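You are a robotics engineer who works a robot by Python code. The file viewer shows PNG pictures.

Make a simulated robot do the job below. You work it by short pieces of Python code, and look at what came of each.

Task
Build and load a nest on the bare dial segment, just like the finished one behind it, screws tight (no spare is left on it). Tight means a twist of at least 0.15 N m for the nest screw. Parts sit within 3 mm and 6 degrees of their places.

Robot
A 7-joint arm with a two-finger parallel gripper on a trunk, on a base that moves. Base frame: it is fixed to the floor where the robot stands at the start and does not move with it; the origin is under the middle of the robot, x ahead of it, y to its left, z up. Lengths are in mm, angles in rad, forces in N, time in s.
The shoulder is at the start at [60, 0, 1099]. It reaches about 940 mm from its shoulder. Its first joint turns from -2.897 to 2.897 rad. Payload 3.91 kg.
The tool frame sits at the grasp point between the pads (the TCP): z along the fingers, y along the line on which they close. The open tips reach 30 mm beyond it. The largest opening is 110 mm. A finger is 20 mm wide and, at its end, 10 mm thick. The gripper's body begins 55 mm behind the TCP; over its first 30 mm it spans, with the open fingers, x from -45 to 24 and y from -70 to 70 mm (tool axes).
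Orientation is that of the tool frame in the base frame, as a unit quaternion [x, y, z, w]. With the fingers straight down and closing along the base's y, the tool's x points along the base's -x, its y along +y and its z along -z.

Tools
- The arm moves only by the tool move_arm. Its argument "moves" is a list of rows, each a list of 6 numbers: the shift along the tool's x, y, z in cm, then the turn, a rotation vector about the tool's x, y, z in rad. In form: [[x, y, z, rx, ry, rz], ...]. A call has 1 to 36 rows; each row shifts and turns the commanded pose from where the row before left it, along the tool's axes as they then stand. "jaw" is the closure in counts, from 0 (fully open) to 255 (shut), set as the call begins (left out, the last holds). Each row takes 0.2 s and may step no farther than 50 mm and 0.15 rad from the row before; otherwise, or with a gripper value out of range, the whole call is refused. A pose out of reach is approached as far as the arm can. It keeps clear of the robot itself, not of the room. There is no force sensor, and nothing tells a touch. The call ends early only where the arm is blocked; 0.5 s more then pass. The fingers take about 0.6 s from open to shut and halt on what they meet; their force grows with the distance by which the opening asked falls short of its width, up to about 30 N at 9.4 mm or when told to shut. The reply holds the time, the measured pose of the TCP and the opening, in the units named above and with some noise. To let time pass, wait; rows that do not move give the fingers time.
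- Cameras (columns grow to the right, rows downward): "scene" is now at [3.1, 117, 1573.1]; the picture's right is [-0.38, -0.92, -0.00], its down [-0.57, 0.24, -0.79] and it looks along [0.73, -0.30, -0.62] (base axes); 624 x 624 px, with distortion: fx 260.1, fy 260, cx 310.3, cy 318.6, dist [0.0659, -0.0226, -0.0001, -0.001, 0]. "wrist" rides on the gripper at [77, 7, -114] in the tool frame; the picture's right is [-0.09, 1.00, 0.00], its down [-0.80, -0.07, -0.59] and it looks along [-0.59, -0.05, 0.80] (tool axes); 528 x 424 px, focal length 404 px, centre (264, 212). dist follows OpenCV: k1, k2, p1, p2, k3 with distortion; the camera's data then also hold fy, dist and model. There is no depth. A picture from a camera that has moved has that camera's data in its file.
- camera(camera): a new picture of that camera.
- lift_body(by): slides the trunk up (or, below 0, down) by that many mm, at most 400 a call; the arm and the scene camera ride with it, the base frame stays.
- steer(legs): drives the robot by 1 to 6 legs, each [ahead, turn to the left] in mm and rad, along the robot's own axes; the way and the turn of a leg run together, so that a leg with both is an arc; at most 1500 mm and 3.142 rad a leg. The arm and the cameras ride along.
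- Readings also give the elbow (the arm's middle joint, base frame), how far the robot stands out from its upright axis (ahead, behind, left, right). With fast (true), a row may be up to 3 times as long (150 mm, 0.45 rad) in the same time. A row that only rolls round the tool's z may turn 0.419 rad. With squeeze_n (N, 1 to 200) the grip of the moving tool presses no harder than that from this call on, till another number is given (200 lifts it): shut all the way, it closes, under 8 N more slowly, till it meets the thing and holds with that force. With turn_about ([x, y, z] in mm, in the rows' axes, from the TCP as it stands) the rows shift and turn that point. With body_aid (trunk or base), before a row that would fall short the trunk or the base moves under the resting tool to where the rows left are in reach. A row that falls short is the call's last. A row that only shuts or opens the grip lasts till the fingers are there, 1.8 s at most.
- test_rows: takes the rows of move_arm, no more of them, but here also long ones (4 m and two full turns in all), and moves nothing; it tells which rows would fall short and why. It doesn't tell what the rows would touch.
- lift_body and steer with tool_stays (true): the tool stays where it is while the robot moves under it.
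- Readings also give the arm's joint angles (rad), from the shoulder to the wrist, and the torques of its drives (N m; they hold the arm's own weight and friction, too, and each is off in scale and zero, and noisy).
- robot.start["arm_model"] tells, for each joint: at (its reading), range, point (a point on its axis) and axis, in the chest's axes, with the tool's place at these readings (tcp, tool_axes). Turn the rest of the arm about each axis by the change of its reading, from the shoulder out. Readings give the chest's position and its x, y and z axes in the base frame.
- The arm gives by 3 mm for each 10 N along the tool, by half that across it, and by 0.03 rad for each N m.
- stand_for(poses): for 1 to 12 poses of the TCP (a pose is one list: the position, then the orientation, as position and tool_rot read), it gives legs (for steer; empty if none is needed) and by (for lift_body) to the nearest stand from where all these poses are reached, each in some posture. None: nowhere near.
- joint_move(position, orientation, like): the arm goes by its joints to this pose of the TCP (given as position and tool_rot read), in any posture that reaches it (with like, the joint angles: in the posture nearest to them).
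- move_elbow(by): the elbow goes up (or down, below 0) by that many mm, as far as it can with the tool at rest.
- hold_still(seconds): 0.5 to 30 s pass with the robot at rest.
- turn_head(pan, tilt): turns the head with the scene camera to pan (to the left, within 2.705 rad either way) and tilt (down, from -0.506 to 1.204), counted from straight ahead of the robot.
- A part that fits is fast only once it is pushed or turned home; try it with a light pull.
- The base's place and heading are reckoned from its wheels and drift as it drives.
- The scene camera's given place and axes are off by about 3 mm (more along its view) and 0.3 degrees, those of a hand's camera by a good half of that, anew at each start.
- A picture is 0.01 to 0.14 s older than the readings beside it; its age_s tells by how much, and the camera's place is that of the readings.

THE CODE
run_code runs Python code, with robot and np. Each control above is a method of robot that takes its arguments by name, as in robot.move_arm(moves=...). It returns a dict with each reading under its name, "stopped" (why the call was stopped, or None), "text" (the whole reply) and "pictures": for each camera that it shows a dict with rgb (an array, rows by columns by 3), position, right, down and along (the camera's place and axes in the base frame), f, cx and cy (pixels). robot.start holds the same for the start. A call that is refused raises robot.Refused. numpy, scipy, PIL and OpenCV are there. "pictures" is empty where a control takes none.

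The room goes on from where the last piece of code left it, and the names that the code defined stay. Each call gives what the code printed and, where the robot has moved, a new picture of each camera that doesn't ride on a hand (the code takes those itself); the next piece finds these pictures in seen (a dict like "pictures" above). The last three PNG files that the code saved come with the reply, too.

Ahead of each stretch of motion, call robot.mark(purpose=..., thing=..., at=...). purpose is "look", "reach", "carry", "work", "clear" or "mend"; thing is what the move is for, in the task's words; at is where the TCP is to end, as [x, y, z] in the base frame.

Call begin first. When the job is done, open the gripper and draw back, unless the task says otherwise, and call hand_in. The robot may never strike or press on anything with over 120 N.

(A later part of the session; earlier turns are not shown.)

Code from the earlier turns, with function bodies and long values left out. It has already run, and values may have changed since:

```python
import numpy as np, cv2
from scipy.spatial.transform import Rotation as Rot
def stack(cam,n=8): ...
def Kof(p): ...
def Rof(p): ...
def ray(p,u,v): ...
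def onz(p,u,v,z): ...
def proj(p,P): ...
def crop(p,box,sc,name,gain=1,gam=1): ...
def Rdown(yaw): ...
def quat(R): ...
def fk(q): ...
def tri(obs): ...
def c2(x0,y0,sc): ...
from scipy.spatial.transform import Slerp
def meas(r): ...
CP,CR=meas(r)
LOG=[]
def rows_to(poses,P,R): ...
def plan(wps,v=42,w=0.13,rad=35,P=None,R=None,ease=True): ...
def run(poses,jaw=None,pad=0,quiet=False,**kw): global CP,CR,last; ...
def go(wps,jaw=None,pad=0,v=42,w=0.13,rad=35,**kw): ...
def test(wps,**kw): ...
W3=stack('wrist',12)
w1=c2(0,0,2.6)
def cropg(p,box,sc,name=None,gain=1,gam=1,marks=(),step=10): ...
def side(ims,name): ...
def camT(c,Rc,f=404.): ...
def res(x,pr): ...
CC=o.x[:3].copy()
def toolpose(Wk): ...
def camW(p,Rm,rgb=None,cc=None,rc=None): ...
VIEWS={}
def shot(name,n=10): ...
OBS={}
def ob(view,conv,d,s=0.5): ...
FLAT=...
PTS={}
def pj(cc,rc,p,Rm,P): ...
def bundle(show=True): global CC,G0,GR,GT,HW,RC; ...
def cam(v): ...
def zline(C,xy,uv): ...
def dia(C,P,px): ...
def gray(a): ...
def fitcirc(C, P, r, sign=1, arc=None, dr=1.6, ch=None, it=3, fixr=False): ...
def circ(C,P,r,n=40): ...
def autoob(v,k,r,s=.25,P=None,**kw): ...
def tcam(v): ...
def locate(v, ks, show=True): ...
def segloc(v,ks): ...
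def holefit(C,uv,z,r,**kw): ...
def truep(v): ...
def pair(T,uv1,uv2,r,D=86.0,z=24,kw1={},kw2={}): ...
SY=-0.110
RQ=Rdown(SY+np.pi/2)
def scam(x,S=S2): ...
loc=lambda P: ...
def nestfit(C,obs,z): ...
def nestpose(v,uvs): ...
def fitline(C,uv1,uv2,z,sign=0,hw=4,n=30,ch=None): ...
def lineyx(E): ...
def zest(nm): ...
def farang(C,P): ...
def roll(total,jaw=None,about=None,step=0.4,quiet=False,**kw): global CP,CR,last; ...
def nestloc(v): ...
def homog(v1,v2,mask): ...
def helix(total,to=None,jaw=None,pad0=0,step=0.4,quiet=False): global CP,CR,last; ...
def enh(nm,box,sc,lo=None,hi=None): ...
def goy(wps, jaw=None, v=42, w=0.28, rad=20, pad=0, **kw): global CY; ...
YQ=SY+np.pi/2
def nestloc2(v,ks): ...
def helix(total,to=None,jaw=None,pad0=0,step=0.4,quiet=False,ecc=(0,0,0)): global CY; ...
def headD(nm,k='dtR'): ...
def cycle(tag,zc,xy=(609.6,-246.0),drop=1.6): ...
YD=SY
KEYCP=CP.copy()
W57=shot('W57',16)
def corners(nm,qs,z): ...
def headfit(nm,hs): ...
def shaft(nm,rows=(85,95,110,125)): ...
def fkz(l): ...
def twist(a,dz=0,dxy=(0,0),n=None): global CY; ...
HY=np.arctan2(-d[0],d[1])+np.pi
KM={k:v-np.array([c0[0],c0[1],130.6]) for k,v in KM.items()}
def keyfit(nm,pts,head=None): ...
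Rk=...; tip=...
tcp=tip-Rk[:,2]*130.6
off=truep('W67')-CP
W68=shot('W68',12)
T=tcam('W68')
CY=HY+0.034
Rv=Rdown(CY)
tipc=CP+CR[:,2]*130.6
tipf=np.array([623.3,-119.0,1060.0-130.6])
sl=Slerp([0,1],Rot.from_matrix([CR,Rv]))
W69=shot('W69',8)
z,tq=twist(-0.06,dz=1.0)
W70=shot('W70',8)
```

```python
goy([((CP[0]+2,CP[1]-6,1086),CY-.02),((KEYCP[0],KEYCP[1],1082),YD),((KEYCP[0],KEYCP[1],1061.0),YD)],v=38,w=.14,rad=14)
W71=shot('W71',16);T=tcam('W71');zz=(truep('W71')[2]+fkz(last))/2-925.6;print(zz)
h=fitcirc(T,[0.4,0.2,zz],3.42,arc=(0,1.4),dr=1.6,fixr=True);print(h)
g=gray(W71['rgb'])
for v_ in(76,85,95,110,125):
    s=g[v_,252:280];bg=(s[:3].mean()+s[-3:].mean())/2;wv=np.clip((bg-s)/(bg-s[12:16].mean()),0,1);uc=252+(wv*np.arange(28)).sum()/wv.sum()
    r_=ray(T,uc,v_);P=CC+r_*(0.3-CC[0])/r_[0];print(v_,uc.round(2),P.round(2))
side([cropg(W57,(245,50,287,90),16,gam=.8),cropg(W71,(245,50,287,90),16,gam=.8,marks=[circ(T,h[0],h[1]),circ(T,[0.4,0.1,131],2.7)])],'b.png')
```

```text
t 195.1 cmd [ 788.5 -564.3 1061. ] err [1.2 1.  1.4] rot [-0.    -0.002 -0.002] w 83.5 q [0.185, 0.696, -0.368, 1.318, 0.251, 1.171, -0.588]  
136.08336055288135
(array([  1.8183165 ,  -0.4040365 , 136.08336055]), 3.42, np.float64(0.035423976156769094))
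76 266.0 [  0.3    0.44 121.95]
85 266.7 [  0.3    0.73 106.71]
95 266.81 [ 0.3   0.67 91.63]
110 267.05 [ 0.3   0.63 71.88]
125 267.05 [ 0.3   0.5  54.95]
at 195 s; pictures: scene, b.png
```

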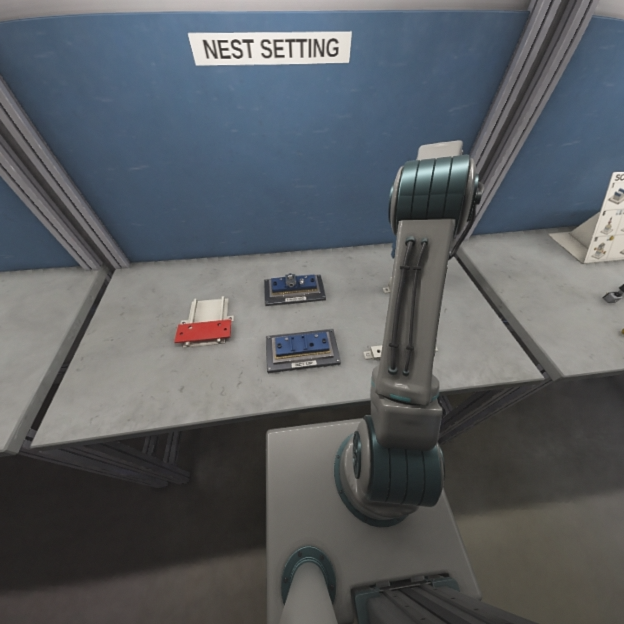

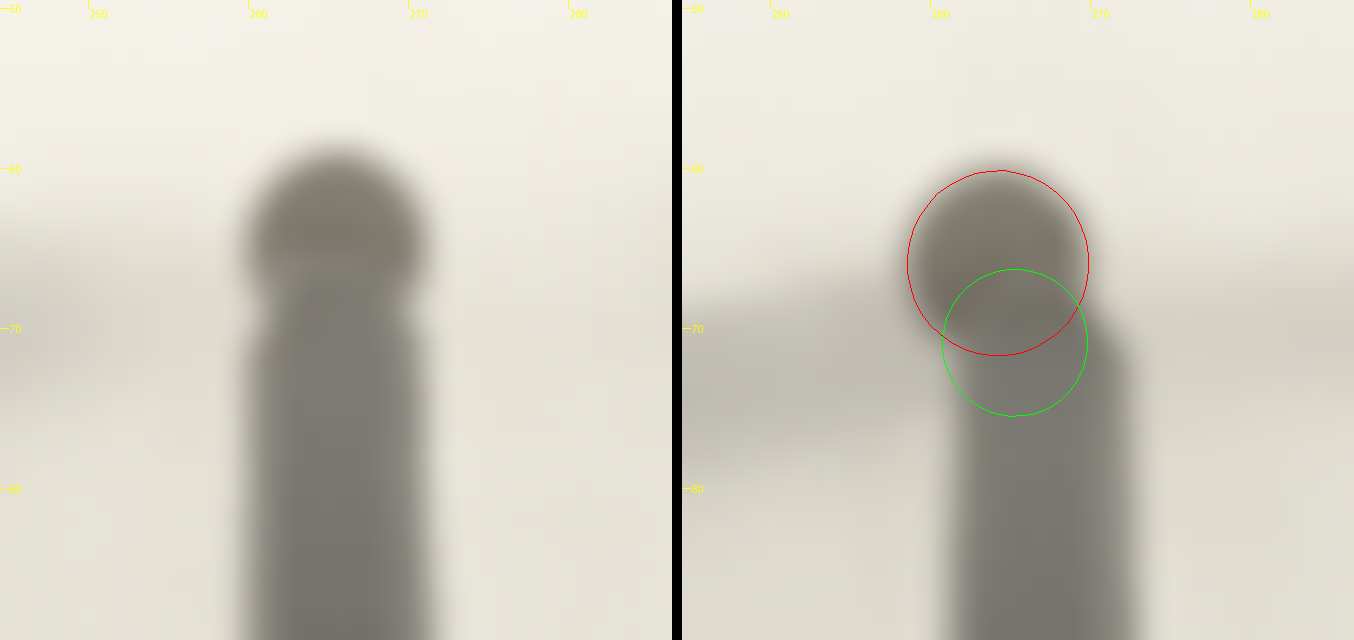

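```python
P0=CP+CR@[1.8,-1.35,0];z0=(truep('W71')[2]+fkz(last))/2
run([(P0+[0,0,-z],CR) for z in(0.5,3.5,7,10.5)])
W72=shot('W72',6);e=(truep('W72')[2]+fkz(last))/2-(z0-10.5);print('held up by',e,last['joint torques'],LOG[-2][2]['joint torques'])
cropg(W72,(245,50,287,90),16,'b.png',gam=.8)
if e<1.5:
    run([(P0+[0,0,-z],CR) for z in(18,28,37,43,46)]);print(fkz(last),last['joint torques'])
    W73=shot('W73',6);cropg(W73,(100,30,430,230),4.3,'a.png',step=20,gam=.7,marks=[proj(T,KM[k]+[0,0,130.6]) for k in KM])
```

```text
t 196.4 cmd [ 786.6 -565.4 1050.5] err [ 1.5 -0.3  0.4] rot [-0.    -0.002 -0.   ] w 83.5 q [0.19, 0.703, -0.365, 1.337, 0.255, 1.145, -0.595]  
held up by -0.2796847163424445 [-0.41, -22.25, -1.37, -7.18, -0.01, -0.03, 0.03] [-0.21, -22.39, -1.27, -6.46, 0.01, 0.06, -0.06]
t 197.7 cmd [ 786.6 -565.4 1015. ] err [ 1.2 -0.1  0.6] rot [-0.002 -0.002 -0.   ] w 83.5 q [0.195, 0.738, -0.351, 1.375, 0.265, 1.07, -0.604]  
1016.8549333941465 [0.52, -22.4, -1.26, -6.87, 0.13, 0.14, 0.02]
at 198 s; pictures: scene, b.png, a.png
```

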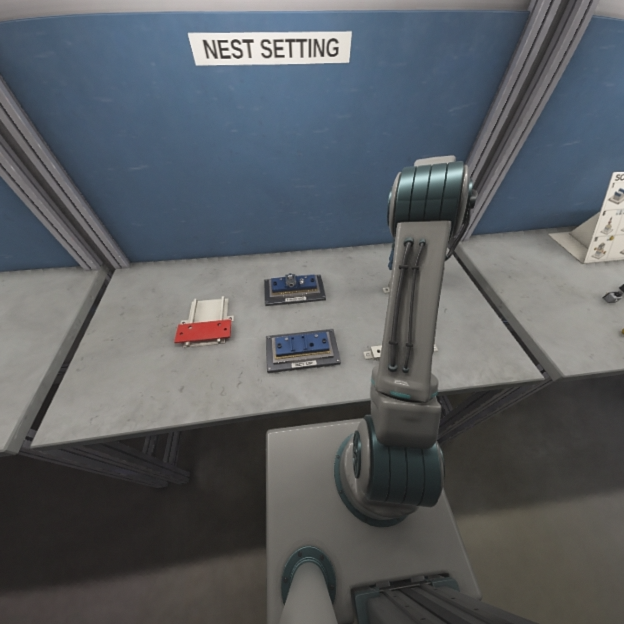

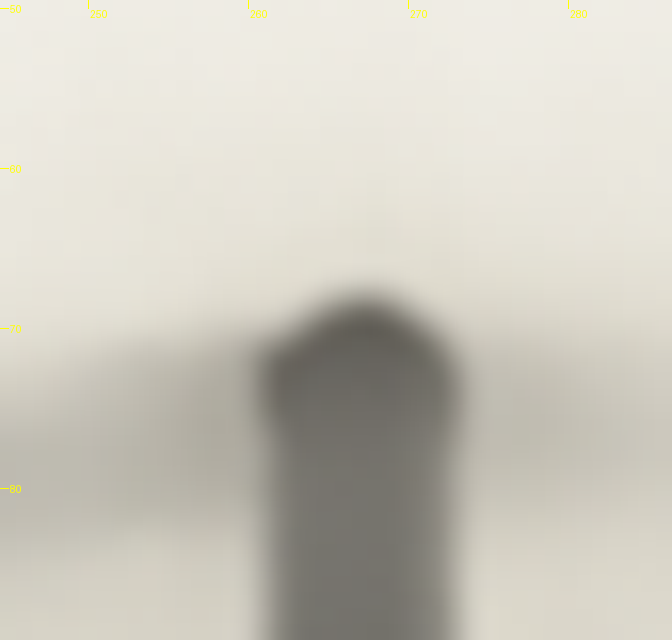

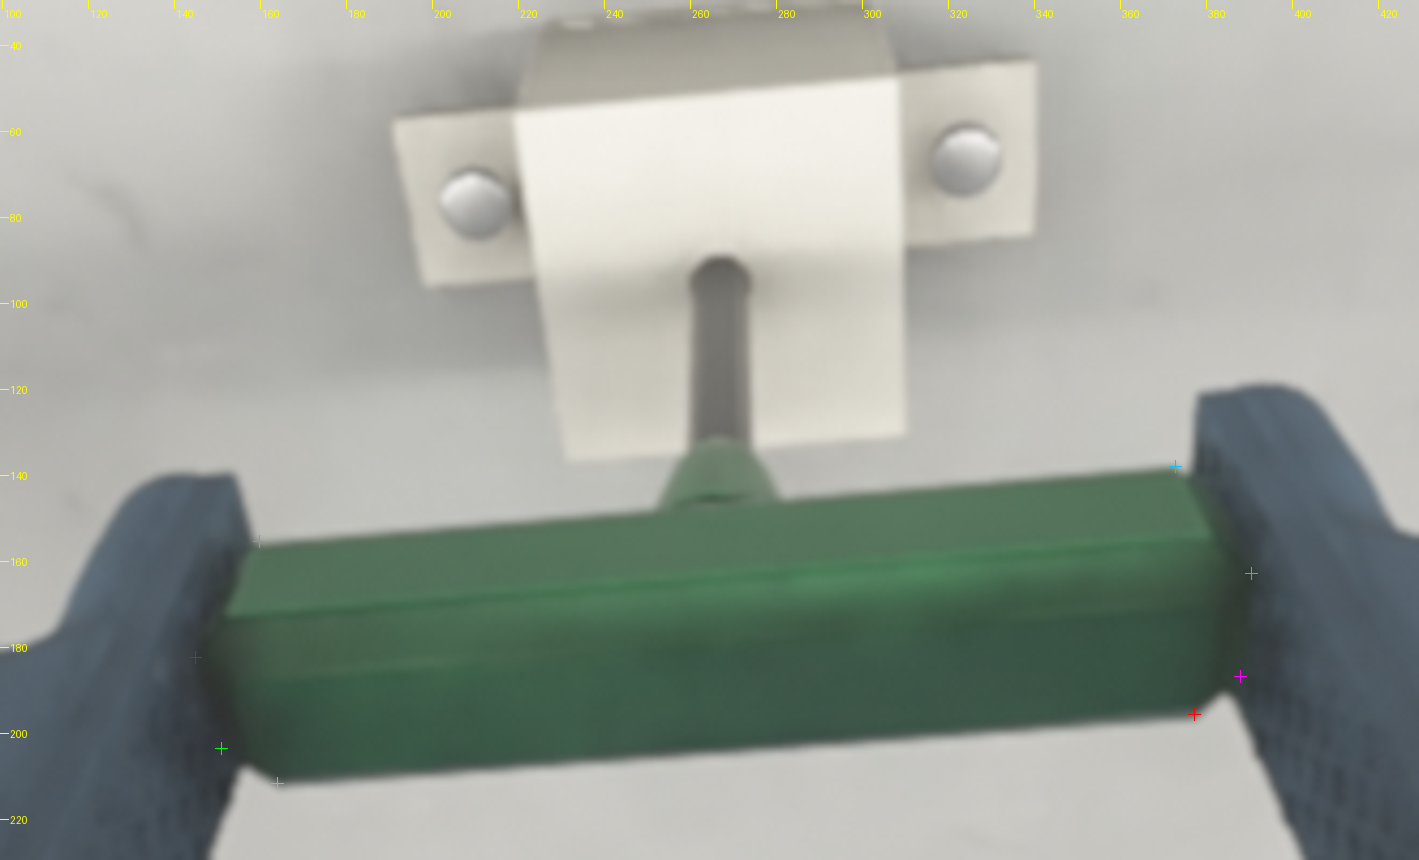

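```python
robot.mark(purpose='clear',thing='hex key',at=[788,-565,1062])
run([(CP+[0,0,-.5],CR),(CP+[0,0,-.5],CR)],jaw=0,quiet=True)
robot.mark(purpose='reach',thing='hex part',at=[540,-537,960])
goy([((CP[0],CP[1],1064),YD),((735,-570,1058),YD),((688,-572,990),YD)],v=36,rad=20)
W74=shot('W74',16)
cropg(W74,(120,20,400,220),5,'a.png',gam=.8)
goy([((635,-560,975),YD)],v=36)
W75=shot('W75',16)
cropg(W75,(110,110,390,270),5,'b.png',gam=.8)
```

```text
t 200.4 cmd [ 688. -572.  990.] err [ 2.1 -0.4  0.9] rot [-0.    -0.004 -0.   ] w 110.0 q [0.243, 0.59, -0.377, 1.733, 0.272, 0.866, -0.754]  
t 201.5 cmd [ 635. -560.  975.] err [ 0.7 -1.7  0.4] rot [-0.002 -0.004 -0.   ] w 110.0 q [0.271, 0.513, -0.375, 1.927, 0.269, 0.745, -0.815]
at 201 s; pictures: scene, a.png, b.png
```

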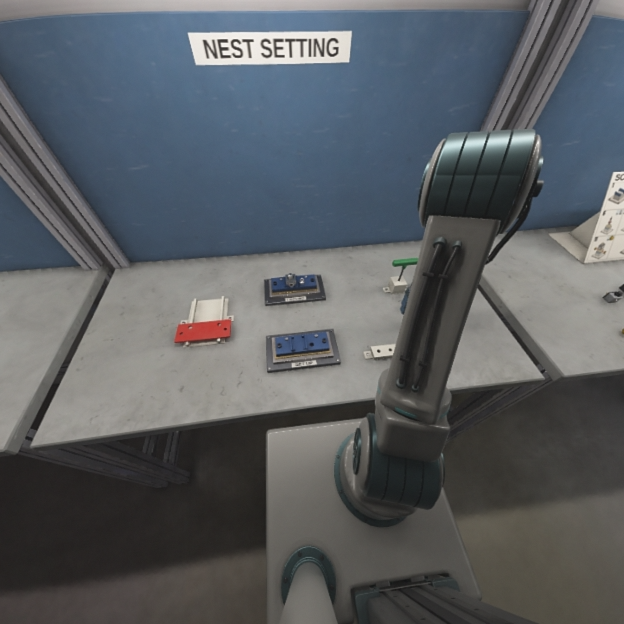

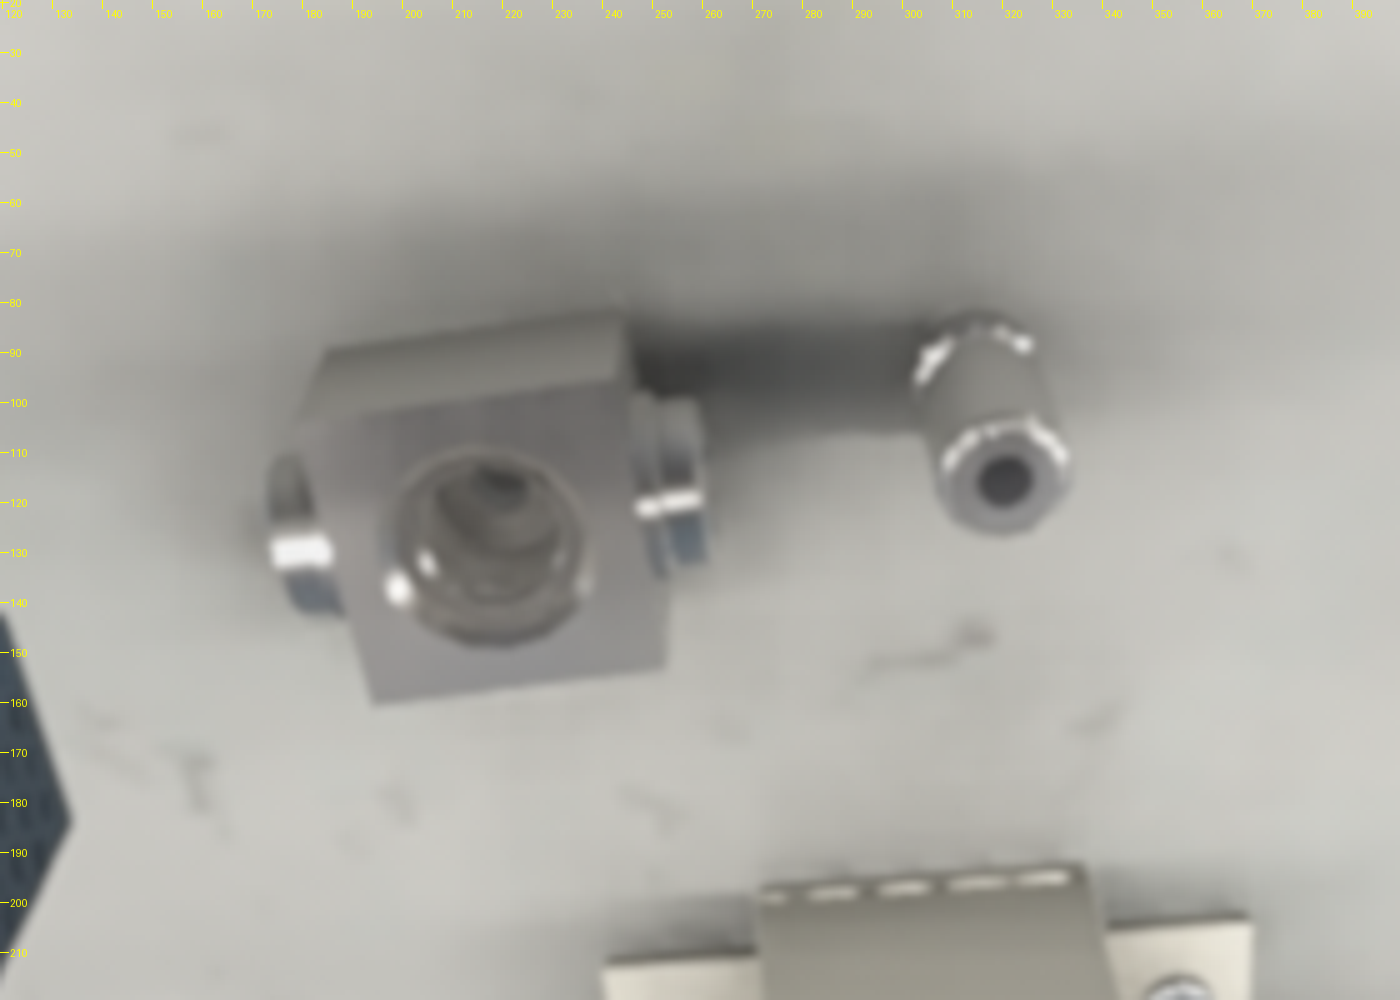

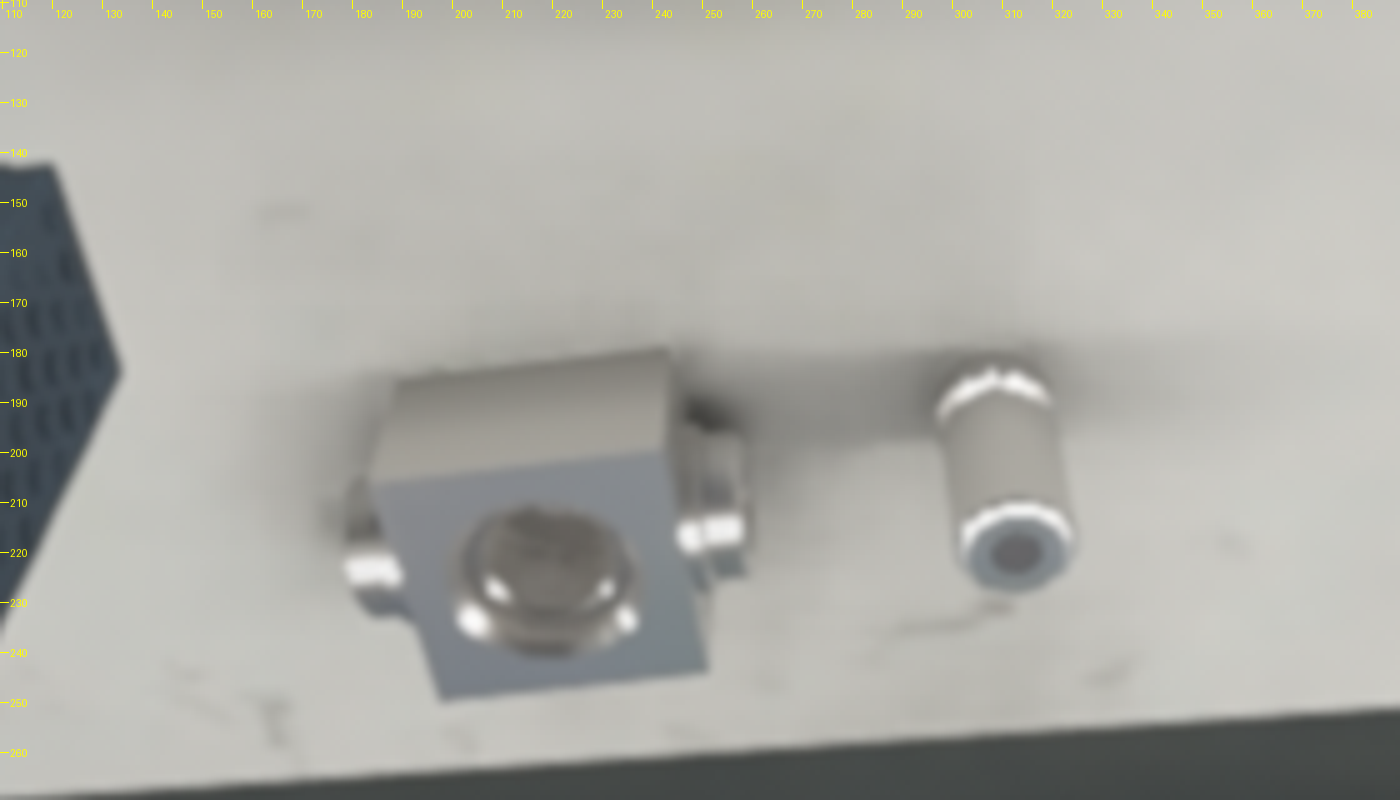

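```python
w74=c2(120,20,5);w75=c2(110,110,5);w47=c2(150,0,5)
ob('W74',w74,dict(v1=(298,424),v2=(620,378),v3=(372,706),v4=(666,668),vb1=(327,349),vb2=(622,309),pl=(1004,481),spot=(978,636),spot2=(1229,556),spot3=(196,762)),.6)
ob('W75',w75,dict(v1=(375,486),v2=(662,449),v3=(441,702),v4=(708,672),vb1=(398,380),vb2=(668,347),pl=(1016,553),spot=(998,606),spot2=(1231,543),spot3=(269,711)),.6)
ob('W1',w1,dict(v1=(353,621),v2=(449,615),vb1=(358,581),vb2=(454,571),pl=(567,648),hxt=(411,111)),.9)
ob('W47',w47,dict(hxt=(549,268)),.4)
FLAT+= [['v1','v2','v3','v4'],['vb1','vb2','spot','spot2','spot3']]
for k in list(OBS):
    if k[1].startswith('k_'):del OBS[k]
keep=['W1','W2','W3','W4','W5','W6','W8','W9','W13','W31','W32','W36','W47','W74','W75']
OBS_ALL=dict(OBS);OBS={k:v for k,v in OBS.items() if k[0] in keep}
bundle(show=False)
for k in('v1','v2','v3','v4','vb1','vb2','pl','spot','hxt','sc2','nh','sL','sR','f_hex','f_plung','f_bodyc','f_bodyc2','f_bodyc3','f_bodyc4','f_nestc'):print(k,PTS[k].round(1))
print(CC)
tg=np.array([*PTS['hxt'][:2],958])-[0.3,-1.5,0]
robot.mark(purpose='reach',thing='hex part',at=[float(x) for x in PTS['hxt'][:2]]+[928])
goy([(tg+[8,0,10],YQ),(tg,YQ)],jaw=185,v=30,w=.14,rad=12)
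W76=shot('W76',12);C=cam('W76')
cropg(W76,(210,80,320,190),10,'a.png',gam=.9,marks=[proj(C,PTS['hxt'])])
```

```text
v1 [ 684.2 -617.6  900.7]
v2 [ 686.  -584.   900.7]
v3 [ 717.6 -620.1  900.7]
v4 [ 719.4 -586.4  900.7]
vb1 [ 683.5 -617.9  879.9]
vb2 [ 685.6 -584.5  879.9]
pl [ 699.7 -547.2  911.9]
spot [ 733.4 -550.8  879.9]
hxt [ 540.  -537.   915.8]
sc2 [ 543.9 -502.4  916.7]
nh [ 606.7 -209.6  925.9]
sL [ 623.1 -120.   905.6]
sR [ 608.9 -247.3  905.6]
f_hex [ 855.3 -237.1  943.3]
f_plung [ 868.1 -201.3  961.9]
f_bodyc [ 848.6 -215.9  948.1]
f_bodyc2 [ 852.4 -182.4  948.1]
f_bodyc3 [ 882.  -219.5  948.1]
f_bodyc4 [ 885.6 -186.2  948.1]
f_nestc [ 832.9 -283.   924.8]
[  75.4420433     5.57085779 -112.15521322]
t 204.4 cmd [ 539.7 -535.5  958. ] err [ 0.6 -1.5  1.1] rot [-0.001  0.001  0.005] w 30.3 q [0.649, 0.361, -0.031, 2.224, 0.016, 0.557, -2.285]
at 204 s; pictures: scene, a.png
```

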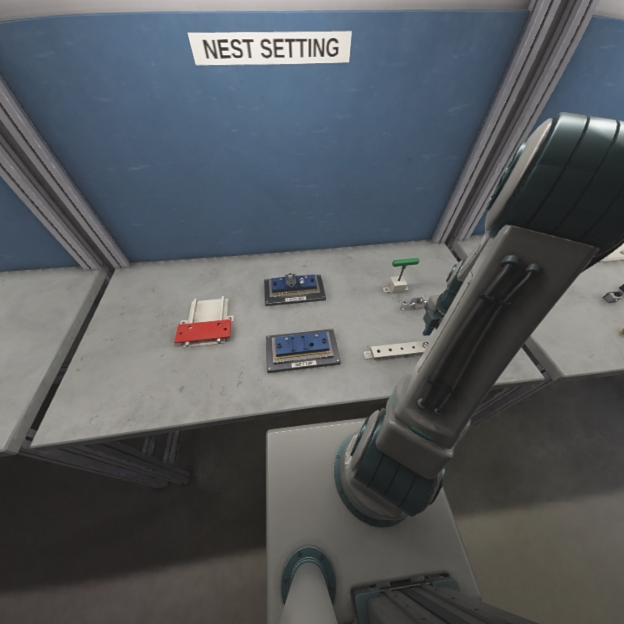

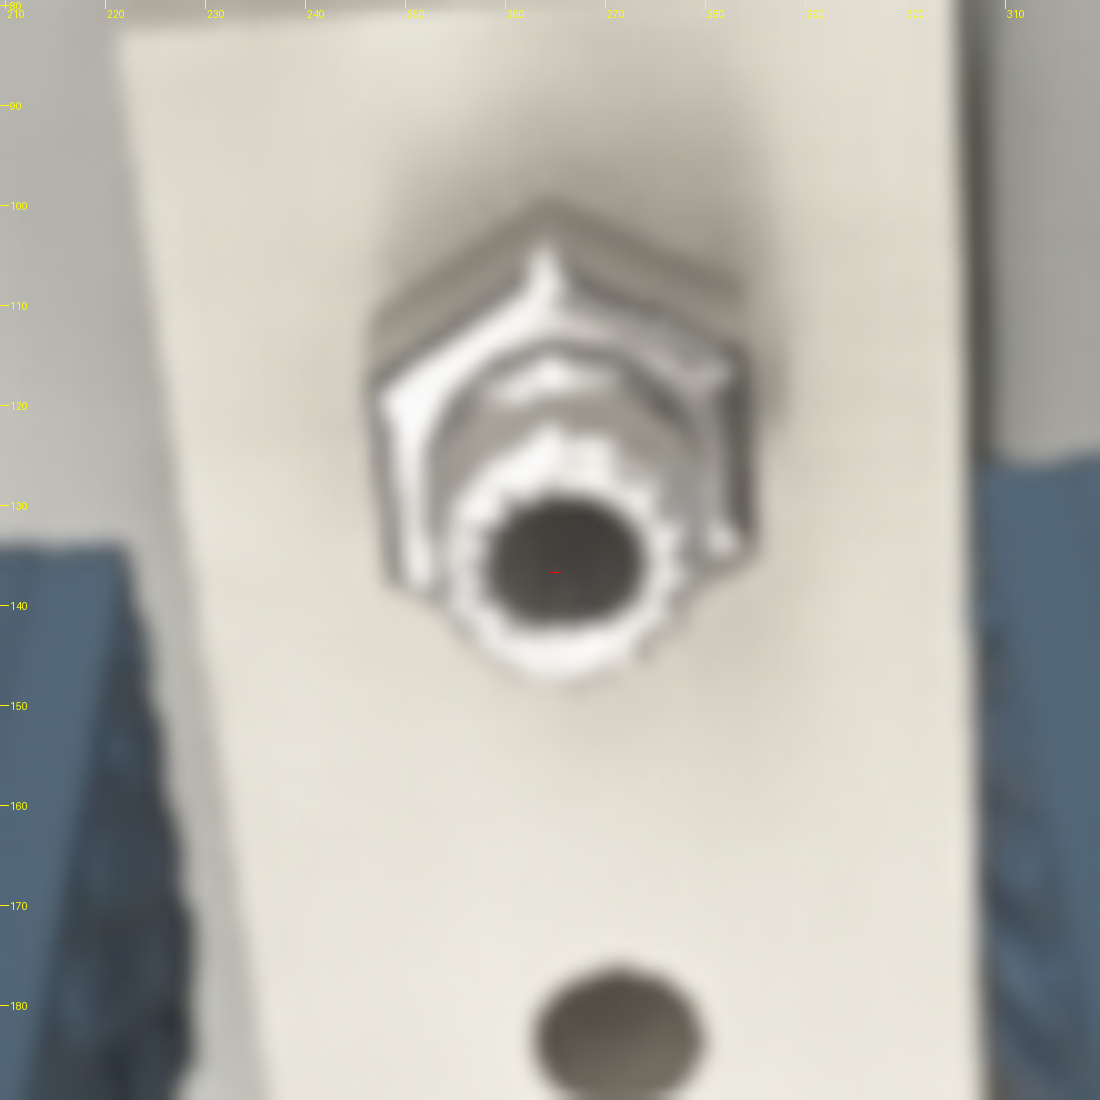

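```python
T=tcam('W76');zt=(truep('W76')[2]+fkz(last))/2;print(zt)
top=fitcirc(T,onz(T,265.8,135.8,zt-915.8),3.2,dr=1)[0];print('top',top)
def atx(T,uv,x):r_=ray(T,*uv);return CC+r_*(x-CC[0])/r_[0]
for uv in((264.5,99.3),(264,107)):P=atx(T,uv,top[0]+9.8);print(P.round(1),zt-P[2])
for uv in((246.3,111),(283.7,108),(246.3,118),(284.3,115)):P=atx(T,uv,top[0]+4.9);print(P.round(1),zt-P[2])
for uv in((248,138),(285,135.3)):P=atx(T,uv,top[0]-4.9);print(P.round(1),zt-P[2])
C=cam('W3');cropg(W3,(225,175,275,230),16,'a.png',gam=.8,marks=[circ(C,PTS['f_hex'],3.2)]+[proj(C,np.array([[PTS['f_hex'][0],PTS['f_hex'][1],z]])+9.8*np.array([[np.cos(a_+SY+np.pi/2),np.sin(a_+SY+np.pi/2),0] for a_ in np.arange(7)*np.pi/3])) for z in(924.8,931.5)])
```

```text
959.0010543977339
top [ 0.74789587 -0.04756836 43.2010544 ]
[10.5  0.3 59.2] 899.805852852598
[10.5  0.  50.5] 908.5122457699399
[ 5.6 -8.3 59.9] 899.0911901432224
[ 5.6  8.4 59.6] 899.3663070679952
[ 5.6 -8.1 52.2] 906.8462377117625
[ 5.6  8.3 51.9] 907.1207225133894
[-4.2 -8.5 52.9] 906.1100177672799
[-4.2  8.1 52.5] 906.4852889750845
at 204 s; pictures: a.png
```

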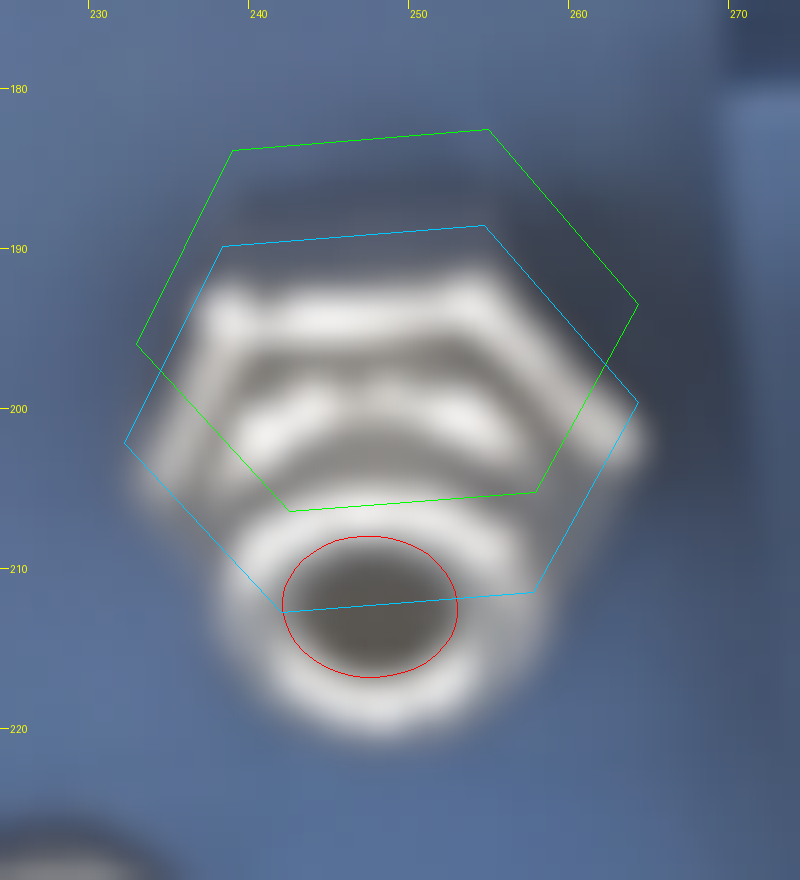

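```python
robot.mark(purpose='reach',thing='hex part',at=[540,-537,931])
go([(CP+CR@[top[0],top[1],zt-931.0],CR)],v=16)
W77=shot('W77',6);T=tcam('W77');zt=(truep('W77')[2]+fkz(last))/2
top=fitcirc(T,[0,0,zt-915.8],3.2,dr=1.4);print(zt,top);top=top[0]
run([(CP+CR@[0,top[1],0],CR)],jaw=255,pad=1)
robot.mark(purpose='carry',thing='hex part',at=[606.7,-209.6,982])
go([(CP+[0,0,26],CR)],v=18)
W78=shot('W78',12);T=tcam('W78');print(last['joint torques'])
side([cropg(VIEWS[n],(225,90,310,200),8,gam=.8,marks=[circ(T,top,3.2)]) for n in('W77','W78')],'a.png')
```

```text
t 205.4 cmd [ 539.7 -536.3  930. ] err [ 1.  -1.   0.2] rot [ 0.     0.003 -0.   ] w 30.3 q [0.656, 0.429, -0.026, 2.232, 0.017, 0.482, -2.286]  
930.9346105217953 (array([-0.58006189, -0.18056339, 15.13461052]), np.float64(3.331151158244657), np.float64(0.052596502766795006))
t 206.1 cmd [ 539.9 -536.3  930. ] err [ 0.8 -0.9  0.1] rot [ 0.     0.003 -0.   ] w 15.4 q [0.656, 0.429, -0.026, 2.232, 0.017, 0.482, -2.286]  
t 207.1 cmd [ 539.9 -536.3  956. ] err [ 1.  -2.1  0.5] rot [ 0.     0.003 -0.   ] w 15.4 q [0.656, 0.367, -0.026, 2.222, 0.012, 0.553, -2.281]  
[-0.43, -14.24, 0.77, -4.28, 0.04, 0.15, 0.06]
at 207 s; pictures: scene, a.png
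```

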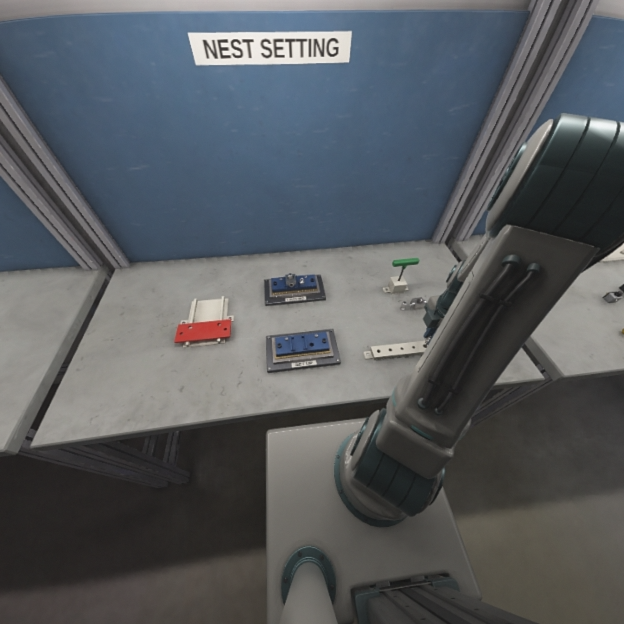

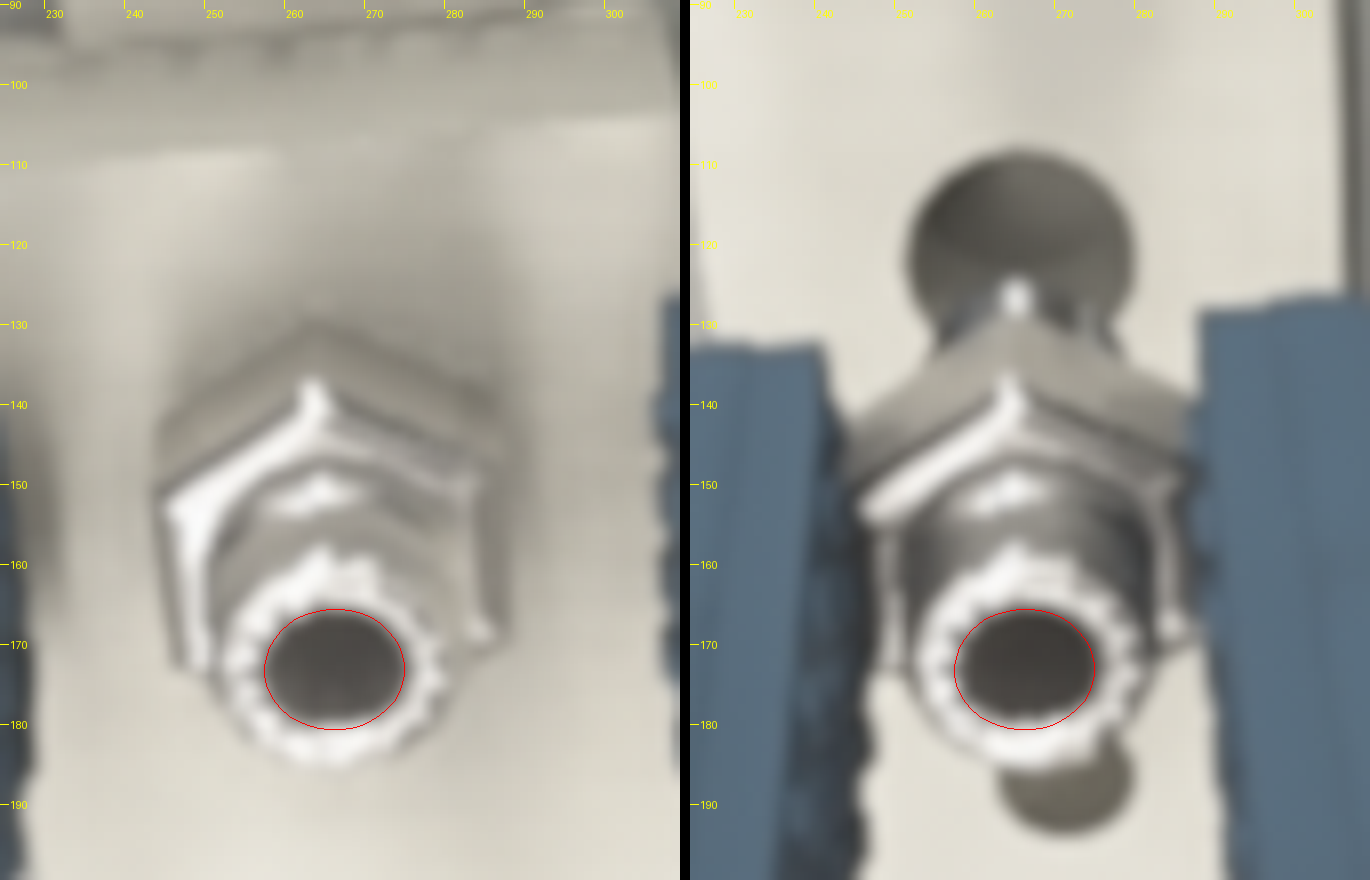

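```python
tg=np.array([*PTS['nh'][:2],979.0])-RQ@[top[0],0,0];off=np.array([0.5,-1.1,-0.3])
goy([((CP[0]+8,CP[1]+40,993),YQ),(tg-off+[0,0,13],YQ),(tg-off,YQ)],v=40,rad=14)
W79=shot('W79',12);C=cam('W79');T=tcam('W79')
cropg(W79,(100,0,430,270),4,'a.png',step=20,gam=.8,marks=[circ(C,PTS[k],3.6) for k in('dtL','dtR')]+[circ(C,[*PTS['sR'][:2],933.],6.35),circ(C,PTS['nh'],6.55)])
cropg(W79,(235,100,295,150),16,'b.png',gam=.7,marks=[circ(C,PTS['nh'],6.55),circ(T,[top[0],0,47],5.3)])
```

```text
t 209.9 cmd [ 606.1 -209.   979.3] err [ 0.1 -2.  -0.6] rot [ 0.     0.003 -0.   ] w 15.4 q [-0.042, 0.229, 0.246, 2.363, -0.106, 0.56, -1.218]
at 210 s; pictures: scene, a.png, b.png
```

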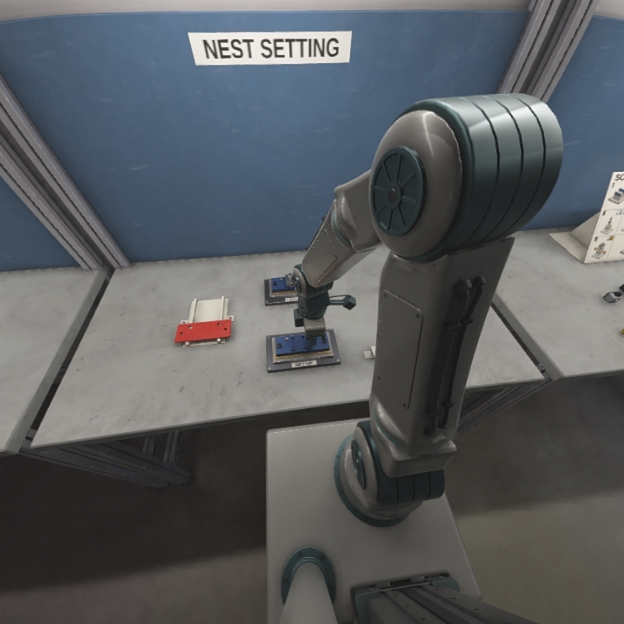

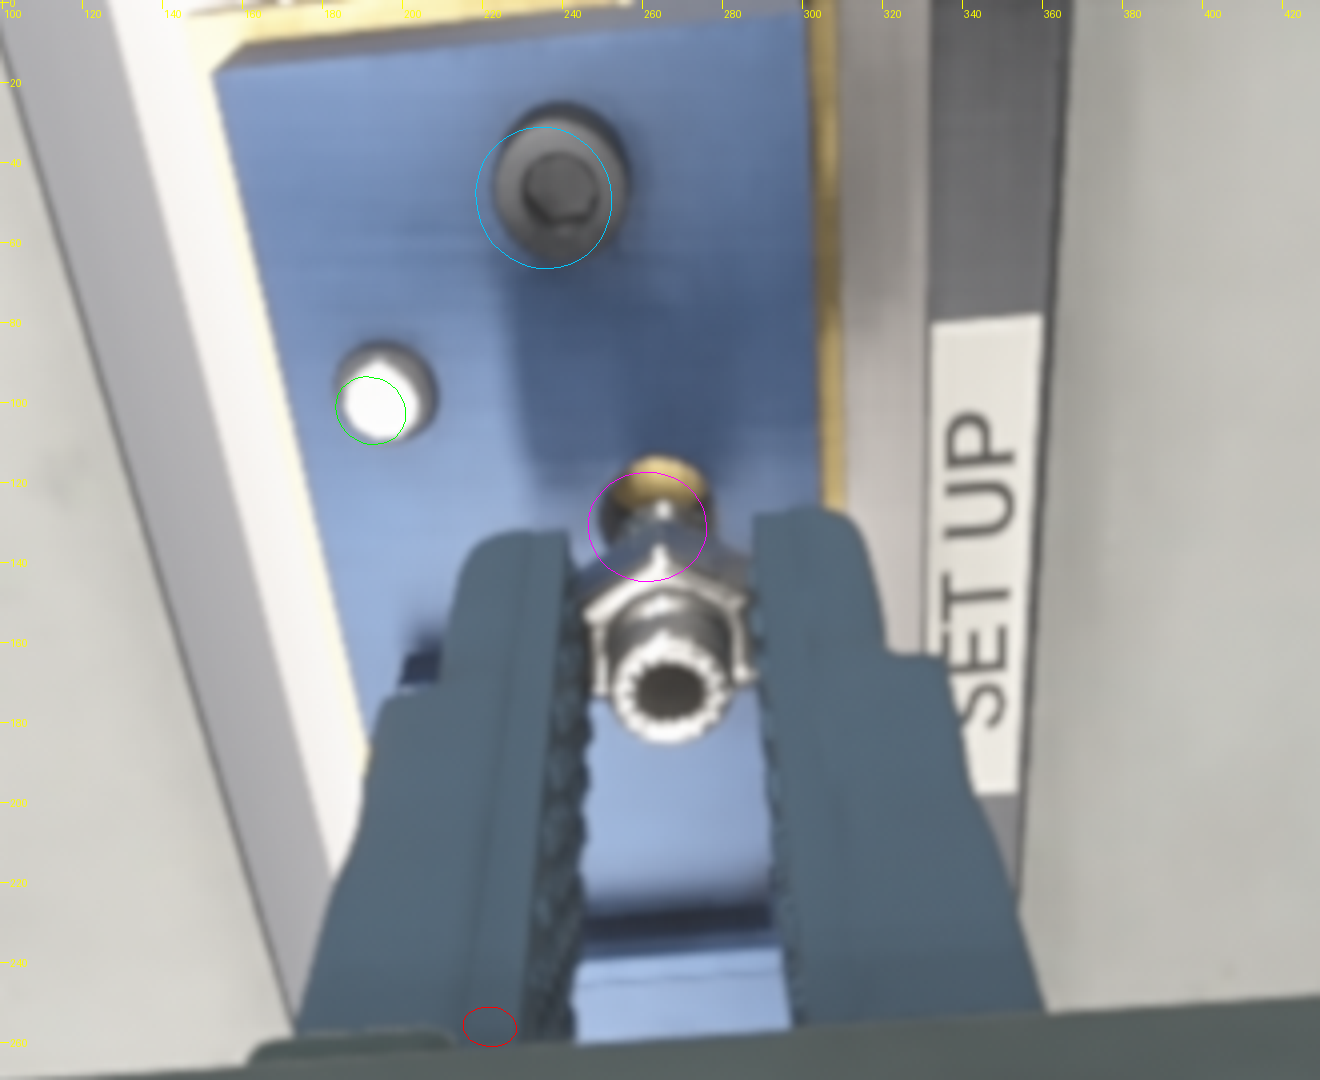

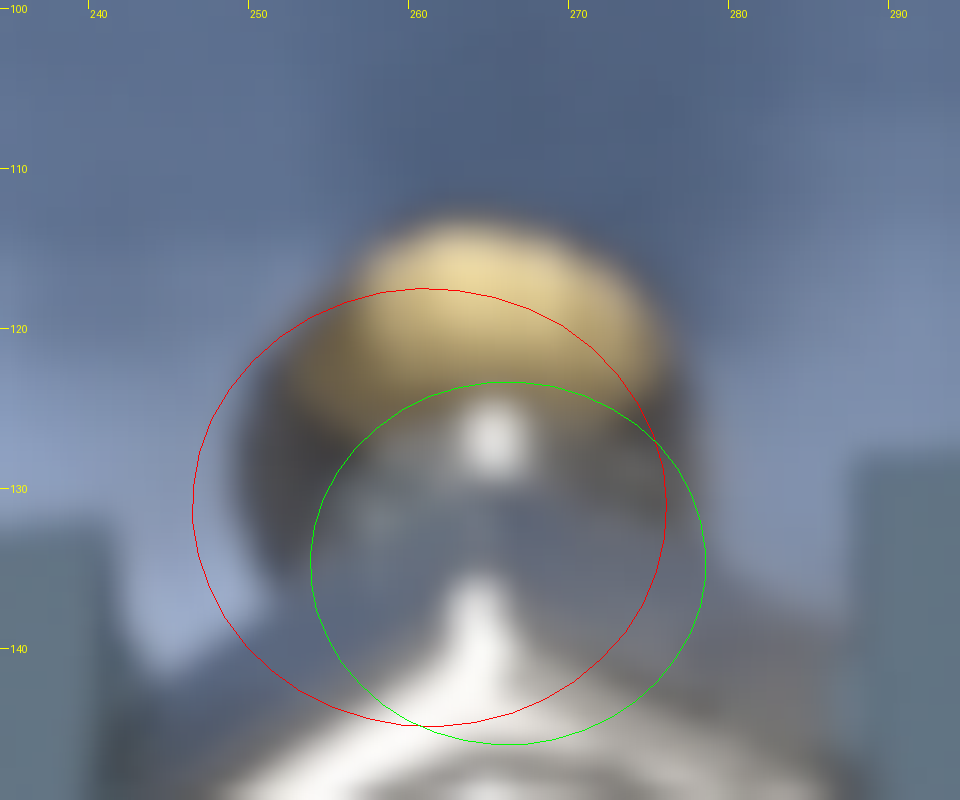

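```python
PTS['hR']=np.array([*PTS['sR'][:2],933.0]);C=cam('W79')
autoob('W79','dtR',3.7,sign=-1,dr=1.5,s=.4,P=onz(C,194.3,100.5,929.7));autoob('W79','hR',3.45,dr=1.0,s=.4,P=onz(C,239.5,46.8,933))
locate('W79',['dtR','hR']);V=VIEWS['W79'];zt=(V['p'][2]+fkz(last))/2;print(zt)
hh=fitcirc(T,onz(T,263.6,127.3,zt-926),6.5,ch=(-1,0,1),arc=(0,1.9),dr=1.0);print(hh)
sh=hh[0][:2]-[top[0],0];print(sh,'hole in base',V['p']+V['R']@hh[0])
assert np.abs(sh).max()<2.5
robot.mark(purpose='carry',thing='hex part into the nest',at=[606.7,-209.8,957.5])
P0=CP+CR@[sh[0],sh[1],0]
run([(P0+[0,0,-z],CR) for z in(0.5,4,8,12)])
W80=shot('W80',6);e=(truep('W80')[2]+fkz(last))/2-(zt-12);print('held up by',e,last['joint torques'],LOG[-2][2]['joint torques'])
if e<1.5:
    run([(P0+[0,0,-z],CR) for z in(17,21,zt-955.3)]);print(fkz(last),last['joint torques'])
    W81=shot('W81',10);C=cam('W81');autoob('W81','dtR',3.7,sign=-1,dr=1.5,s=.4);autoob('W81','hR',3.45,dr=1.5,s=.4);locate('W81',['dtR','hR'])
    cropg(W81,(150,30,380,230),5.5,'a.png',gam=.8,marks=[circ(T,top,3.2)])
```

```text
W79 dtR [ 630.38 -230.3   929.7 ] dia 7.56 e 0.04 [194.8 100.3]
W79 hR [ 607.2  -247.69  933.  ] dia 7.41 e 0.06 [239.6  47.5]
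W79 true [ 605.68 -210.39  978.72] true-cmd [-0.44 -1.35 -0.58] [-0.0005 -0.0009  0.0046] res [ 1.1  0.4 -1.5 -0.1]
978.835883629645
(array([-0.19171416, -0.85618743, 52.83588363]), np.float64(6.532033478528338), np.float64(0.09286955042301026))
[ 0.38834773 -0.85618743] hole in base [ 606.60399952 -210.3184715   925.88987141]
t 211.1 cmd [ 606.9 -209.5  967.3] err [ 0.7 -1.2 -0.4] rot [ 0.     0.003 -0.   ] w 15.4 q [-0.051, 0.26, 0.237, 2.368, -0.124, 0.527, -1.203]  
held up by 0.6666595319102271 [-0.26, -11.13, 0.82, -4.58, 0.0, -0.03, 0.03] [0.21, -11.09, 0.91, -4.25, 0.01, 0.0, -0.1]
t 211.8 cmd [ 606.9 -209.5  955.8] err [ 0.3 -0.9  2.8] rot [ 0.  0. -0.] w 15.4 q [-0.059, 0.283, 0.23, 2.375, -0.138, 0.496, -1.189]  
958.3390272085636 [-0.23, -7.98, 1.05, -2.66, 0.0, -0.11, 0.02]
W81 dtR [ 631.43 -229.38  929.66] dia 7.53 e 0.05 [188.1 120.5]
W81 hR [ 608.18 -246.87  933.  ] dia 7.34 e 0.05 [237.5  63.5]
W81 true [ 606.05 -210.4   958.49] true-cmd [-0.88 -0.87  2.73] [ 0.0008 -0.0006  0.0032] res [ 1.3  0.2 -1.4 -0.3]
at 212 s; pictures: scene, a.png
```

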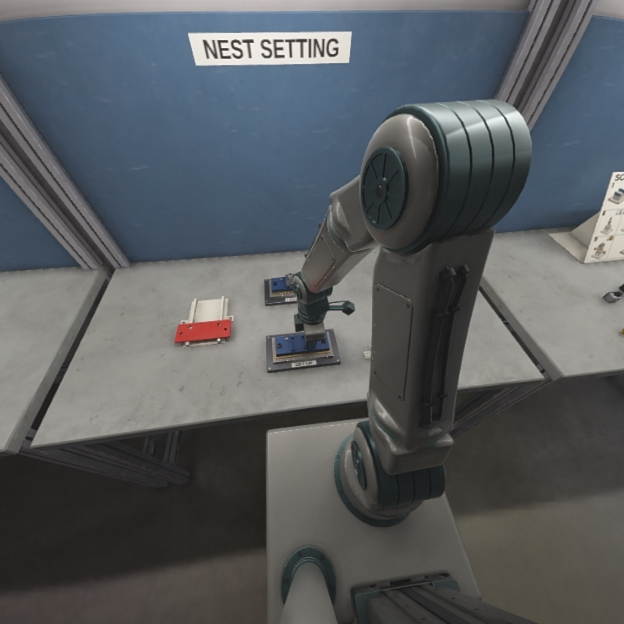

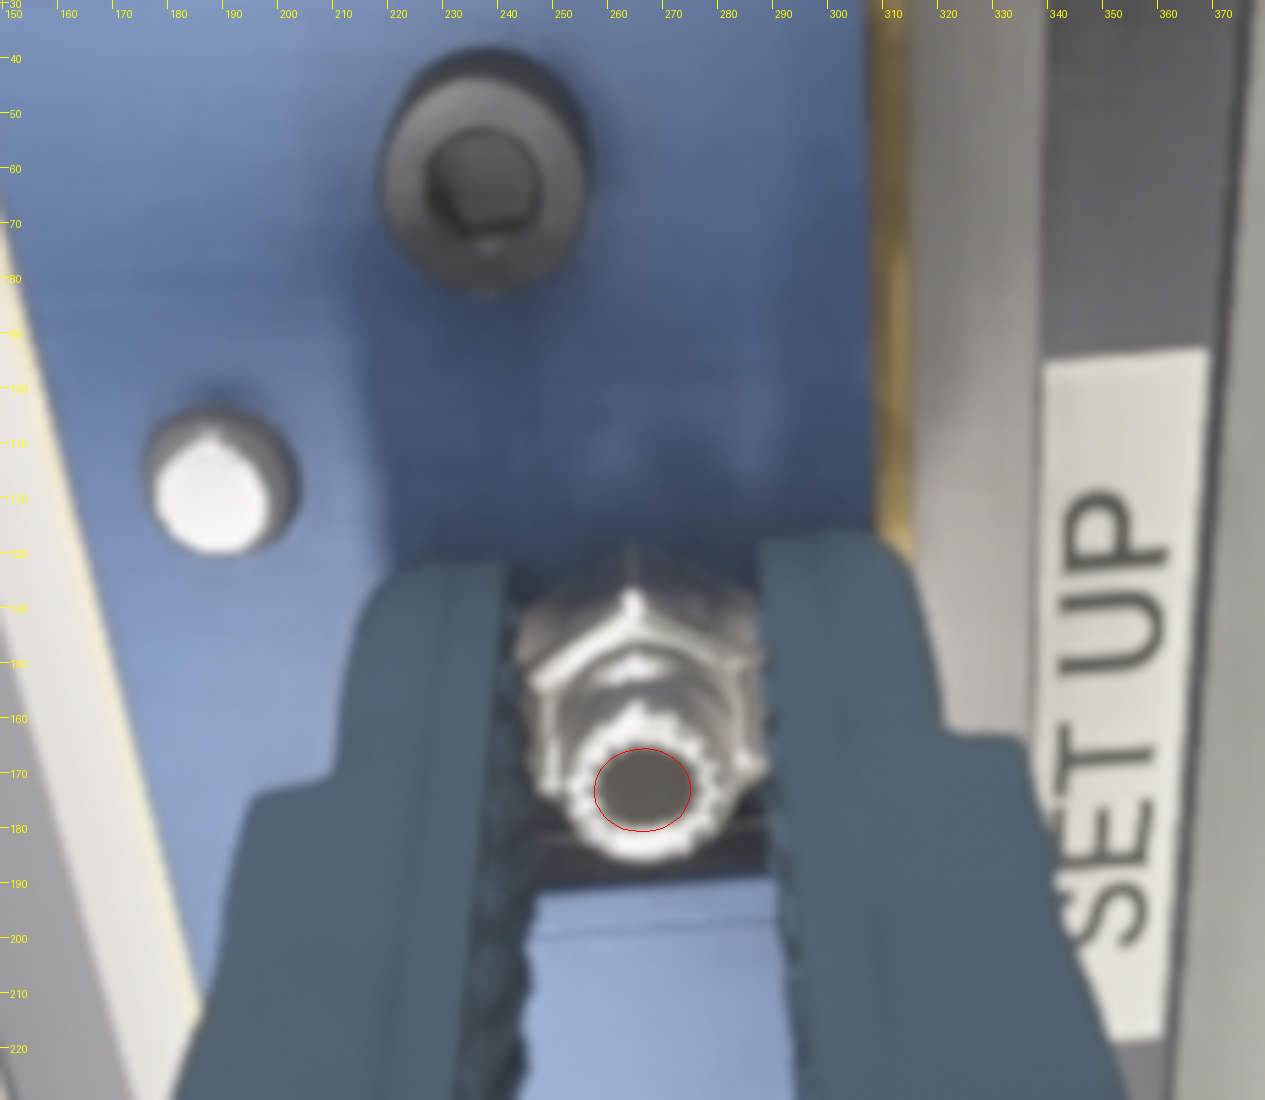

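```python
robot.mark(purpose='clear',thing='hex part',at=[606.7,-210,985])
run([(CP+[0,0,2.5],CR),(CP+[0,0,4],CR)],jaw=200,quiet=True)
go([(CP+[0,0,24],CR)],v=24,quiet=True)
W82=shot('W82',10)
cropg(W82,(120,0,400,270),4,'b.png',gam=.8)
vc=np.mean([PTS[k] for k in('v1','v2','v3','v4')],0);YV=-0.064;print(vc)
robot.mark(purpose='reach',thing='valve body',at=[float(vc[0]),float(vc[1]),915])
off=np.array([0.8,-1.0,0.4])
goy([((CP[0]+10,CP[1]-40,995),YQ-.15),(np.array([vc[0],vc[1],985])-off,YV),(np.array([vc[0],vc[1],952])-off,YV)],jaw=126,v=40,w=.14,rad=16)
W83=shot('W83',12);C=cam('W83')
cropg(W83,(170,60,430,210),5.4,'a.png',gam=.8,marks=[proj(C,[PTS[k] for k in('v1','v2','v4','v3','v1')]),circ(C,PTS['pl'],3)])
```

```text
[ 701.77548806 -602.02931579  900.73845303]
t 216.5 cmd [ 701.  -601.   951.6] err [ 1.6 -0.5  2. ] rot [-0.002  0.004 -0.002] w 56.2 q [0.389, 0.696, -0.223, 1.641, 0.188, 0.829, -0.752]
at 216 s; pictures: scene, b.png, a.png
```

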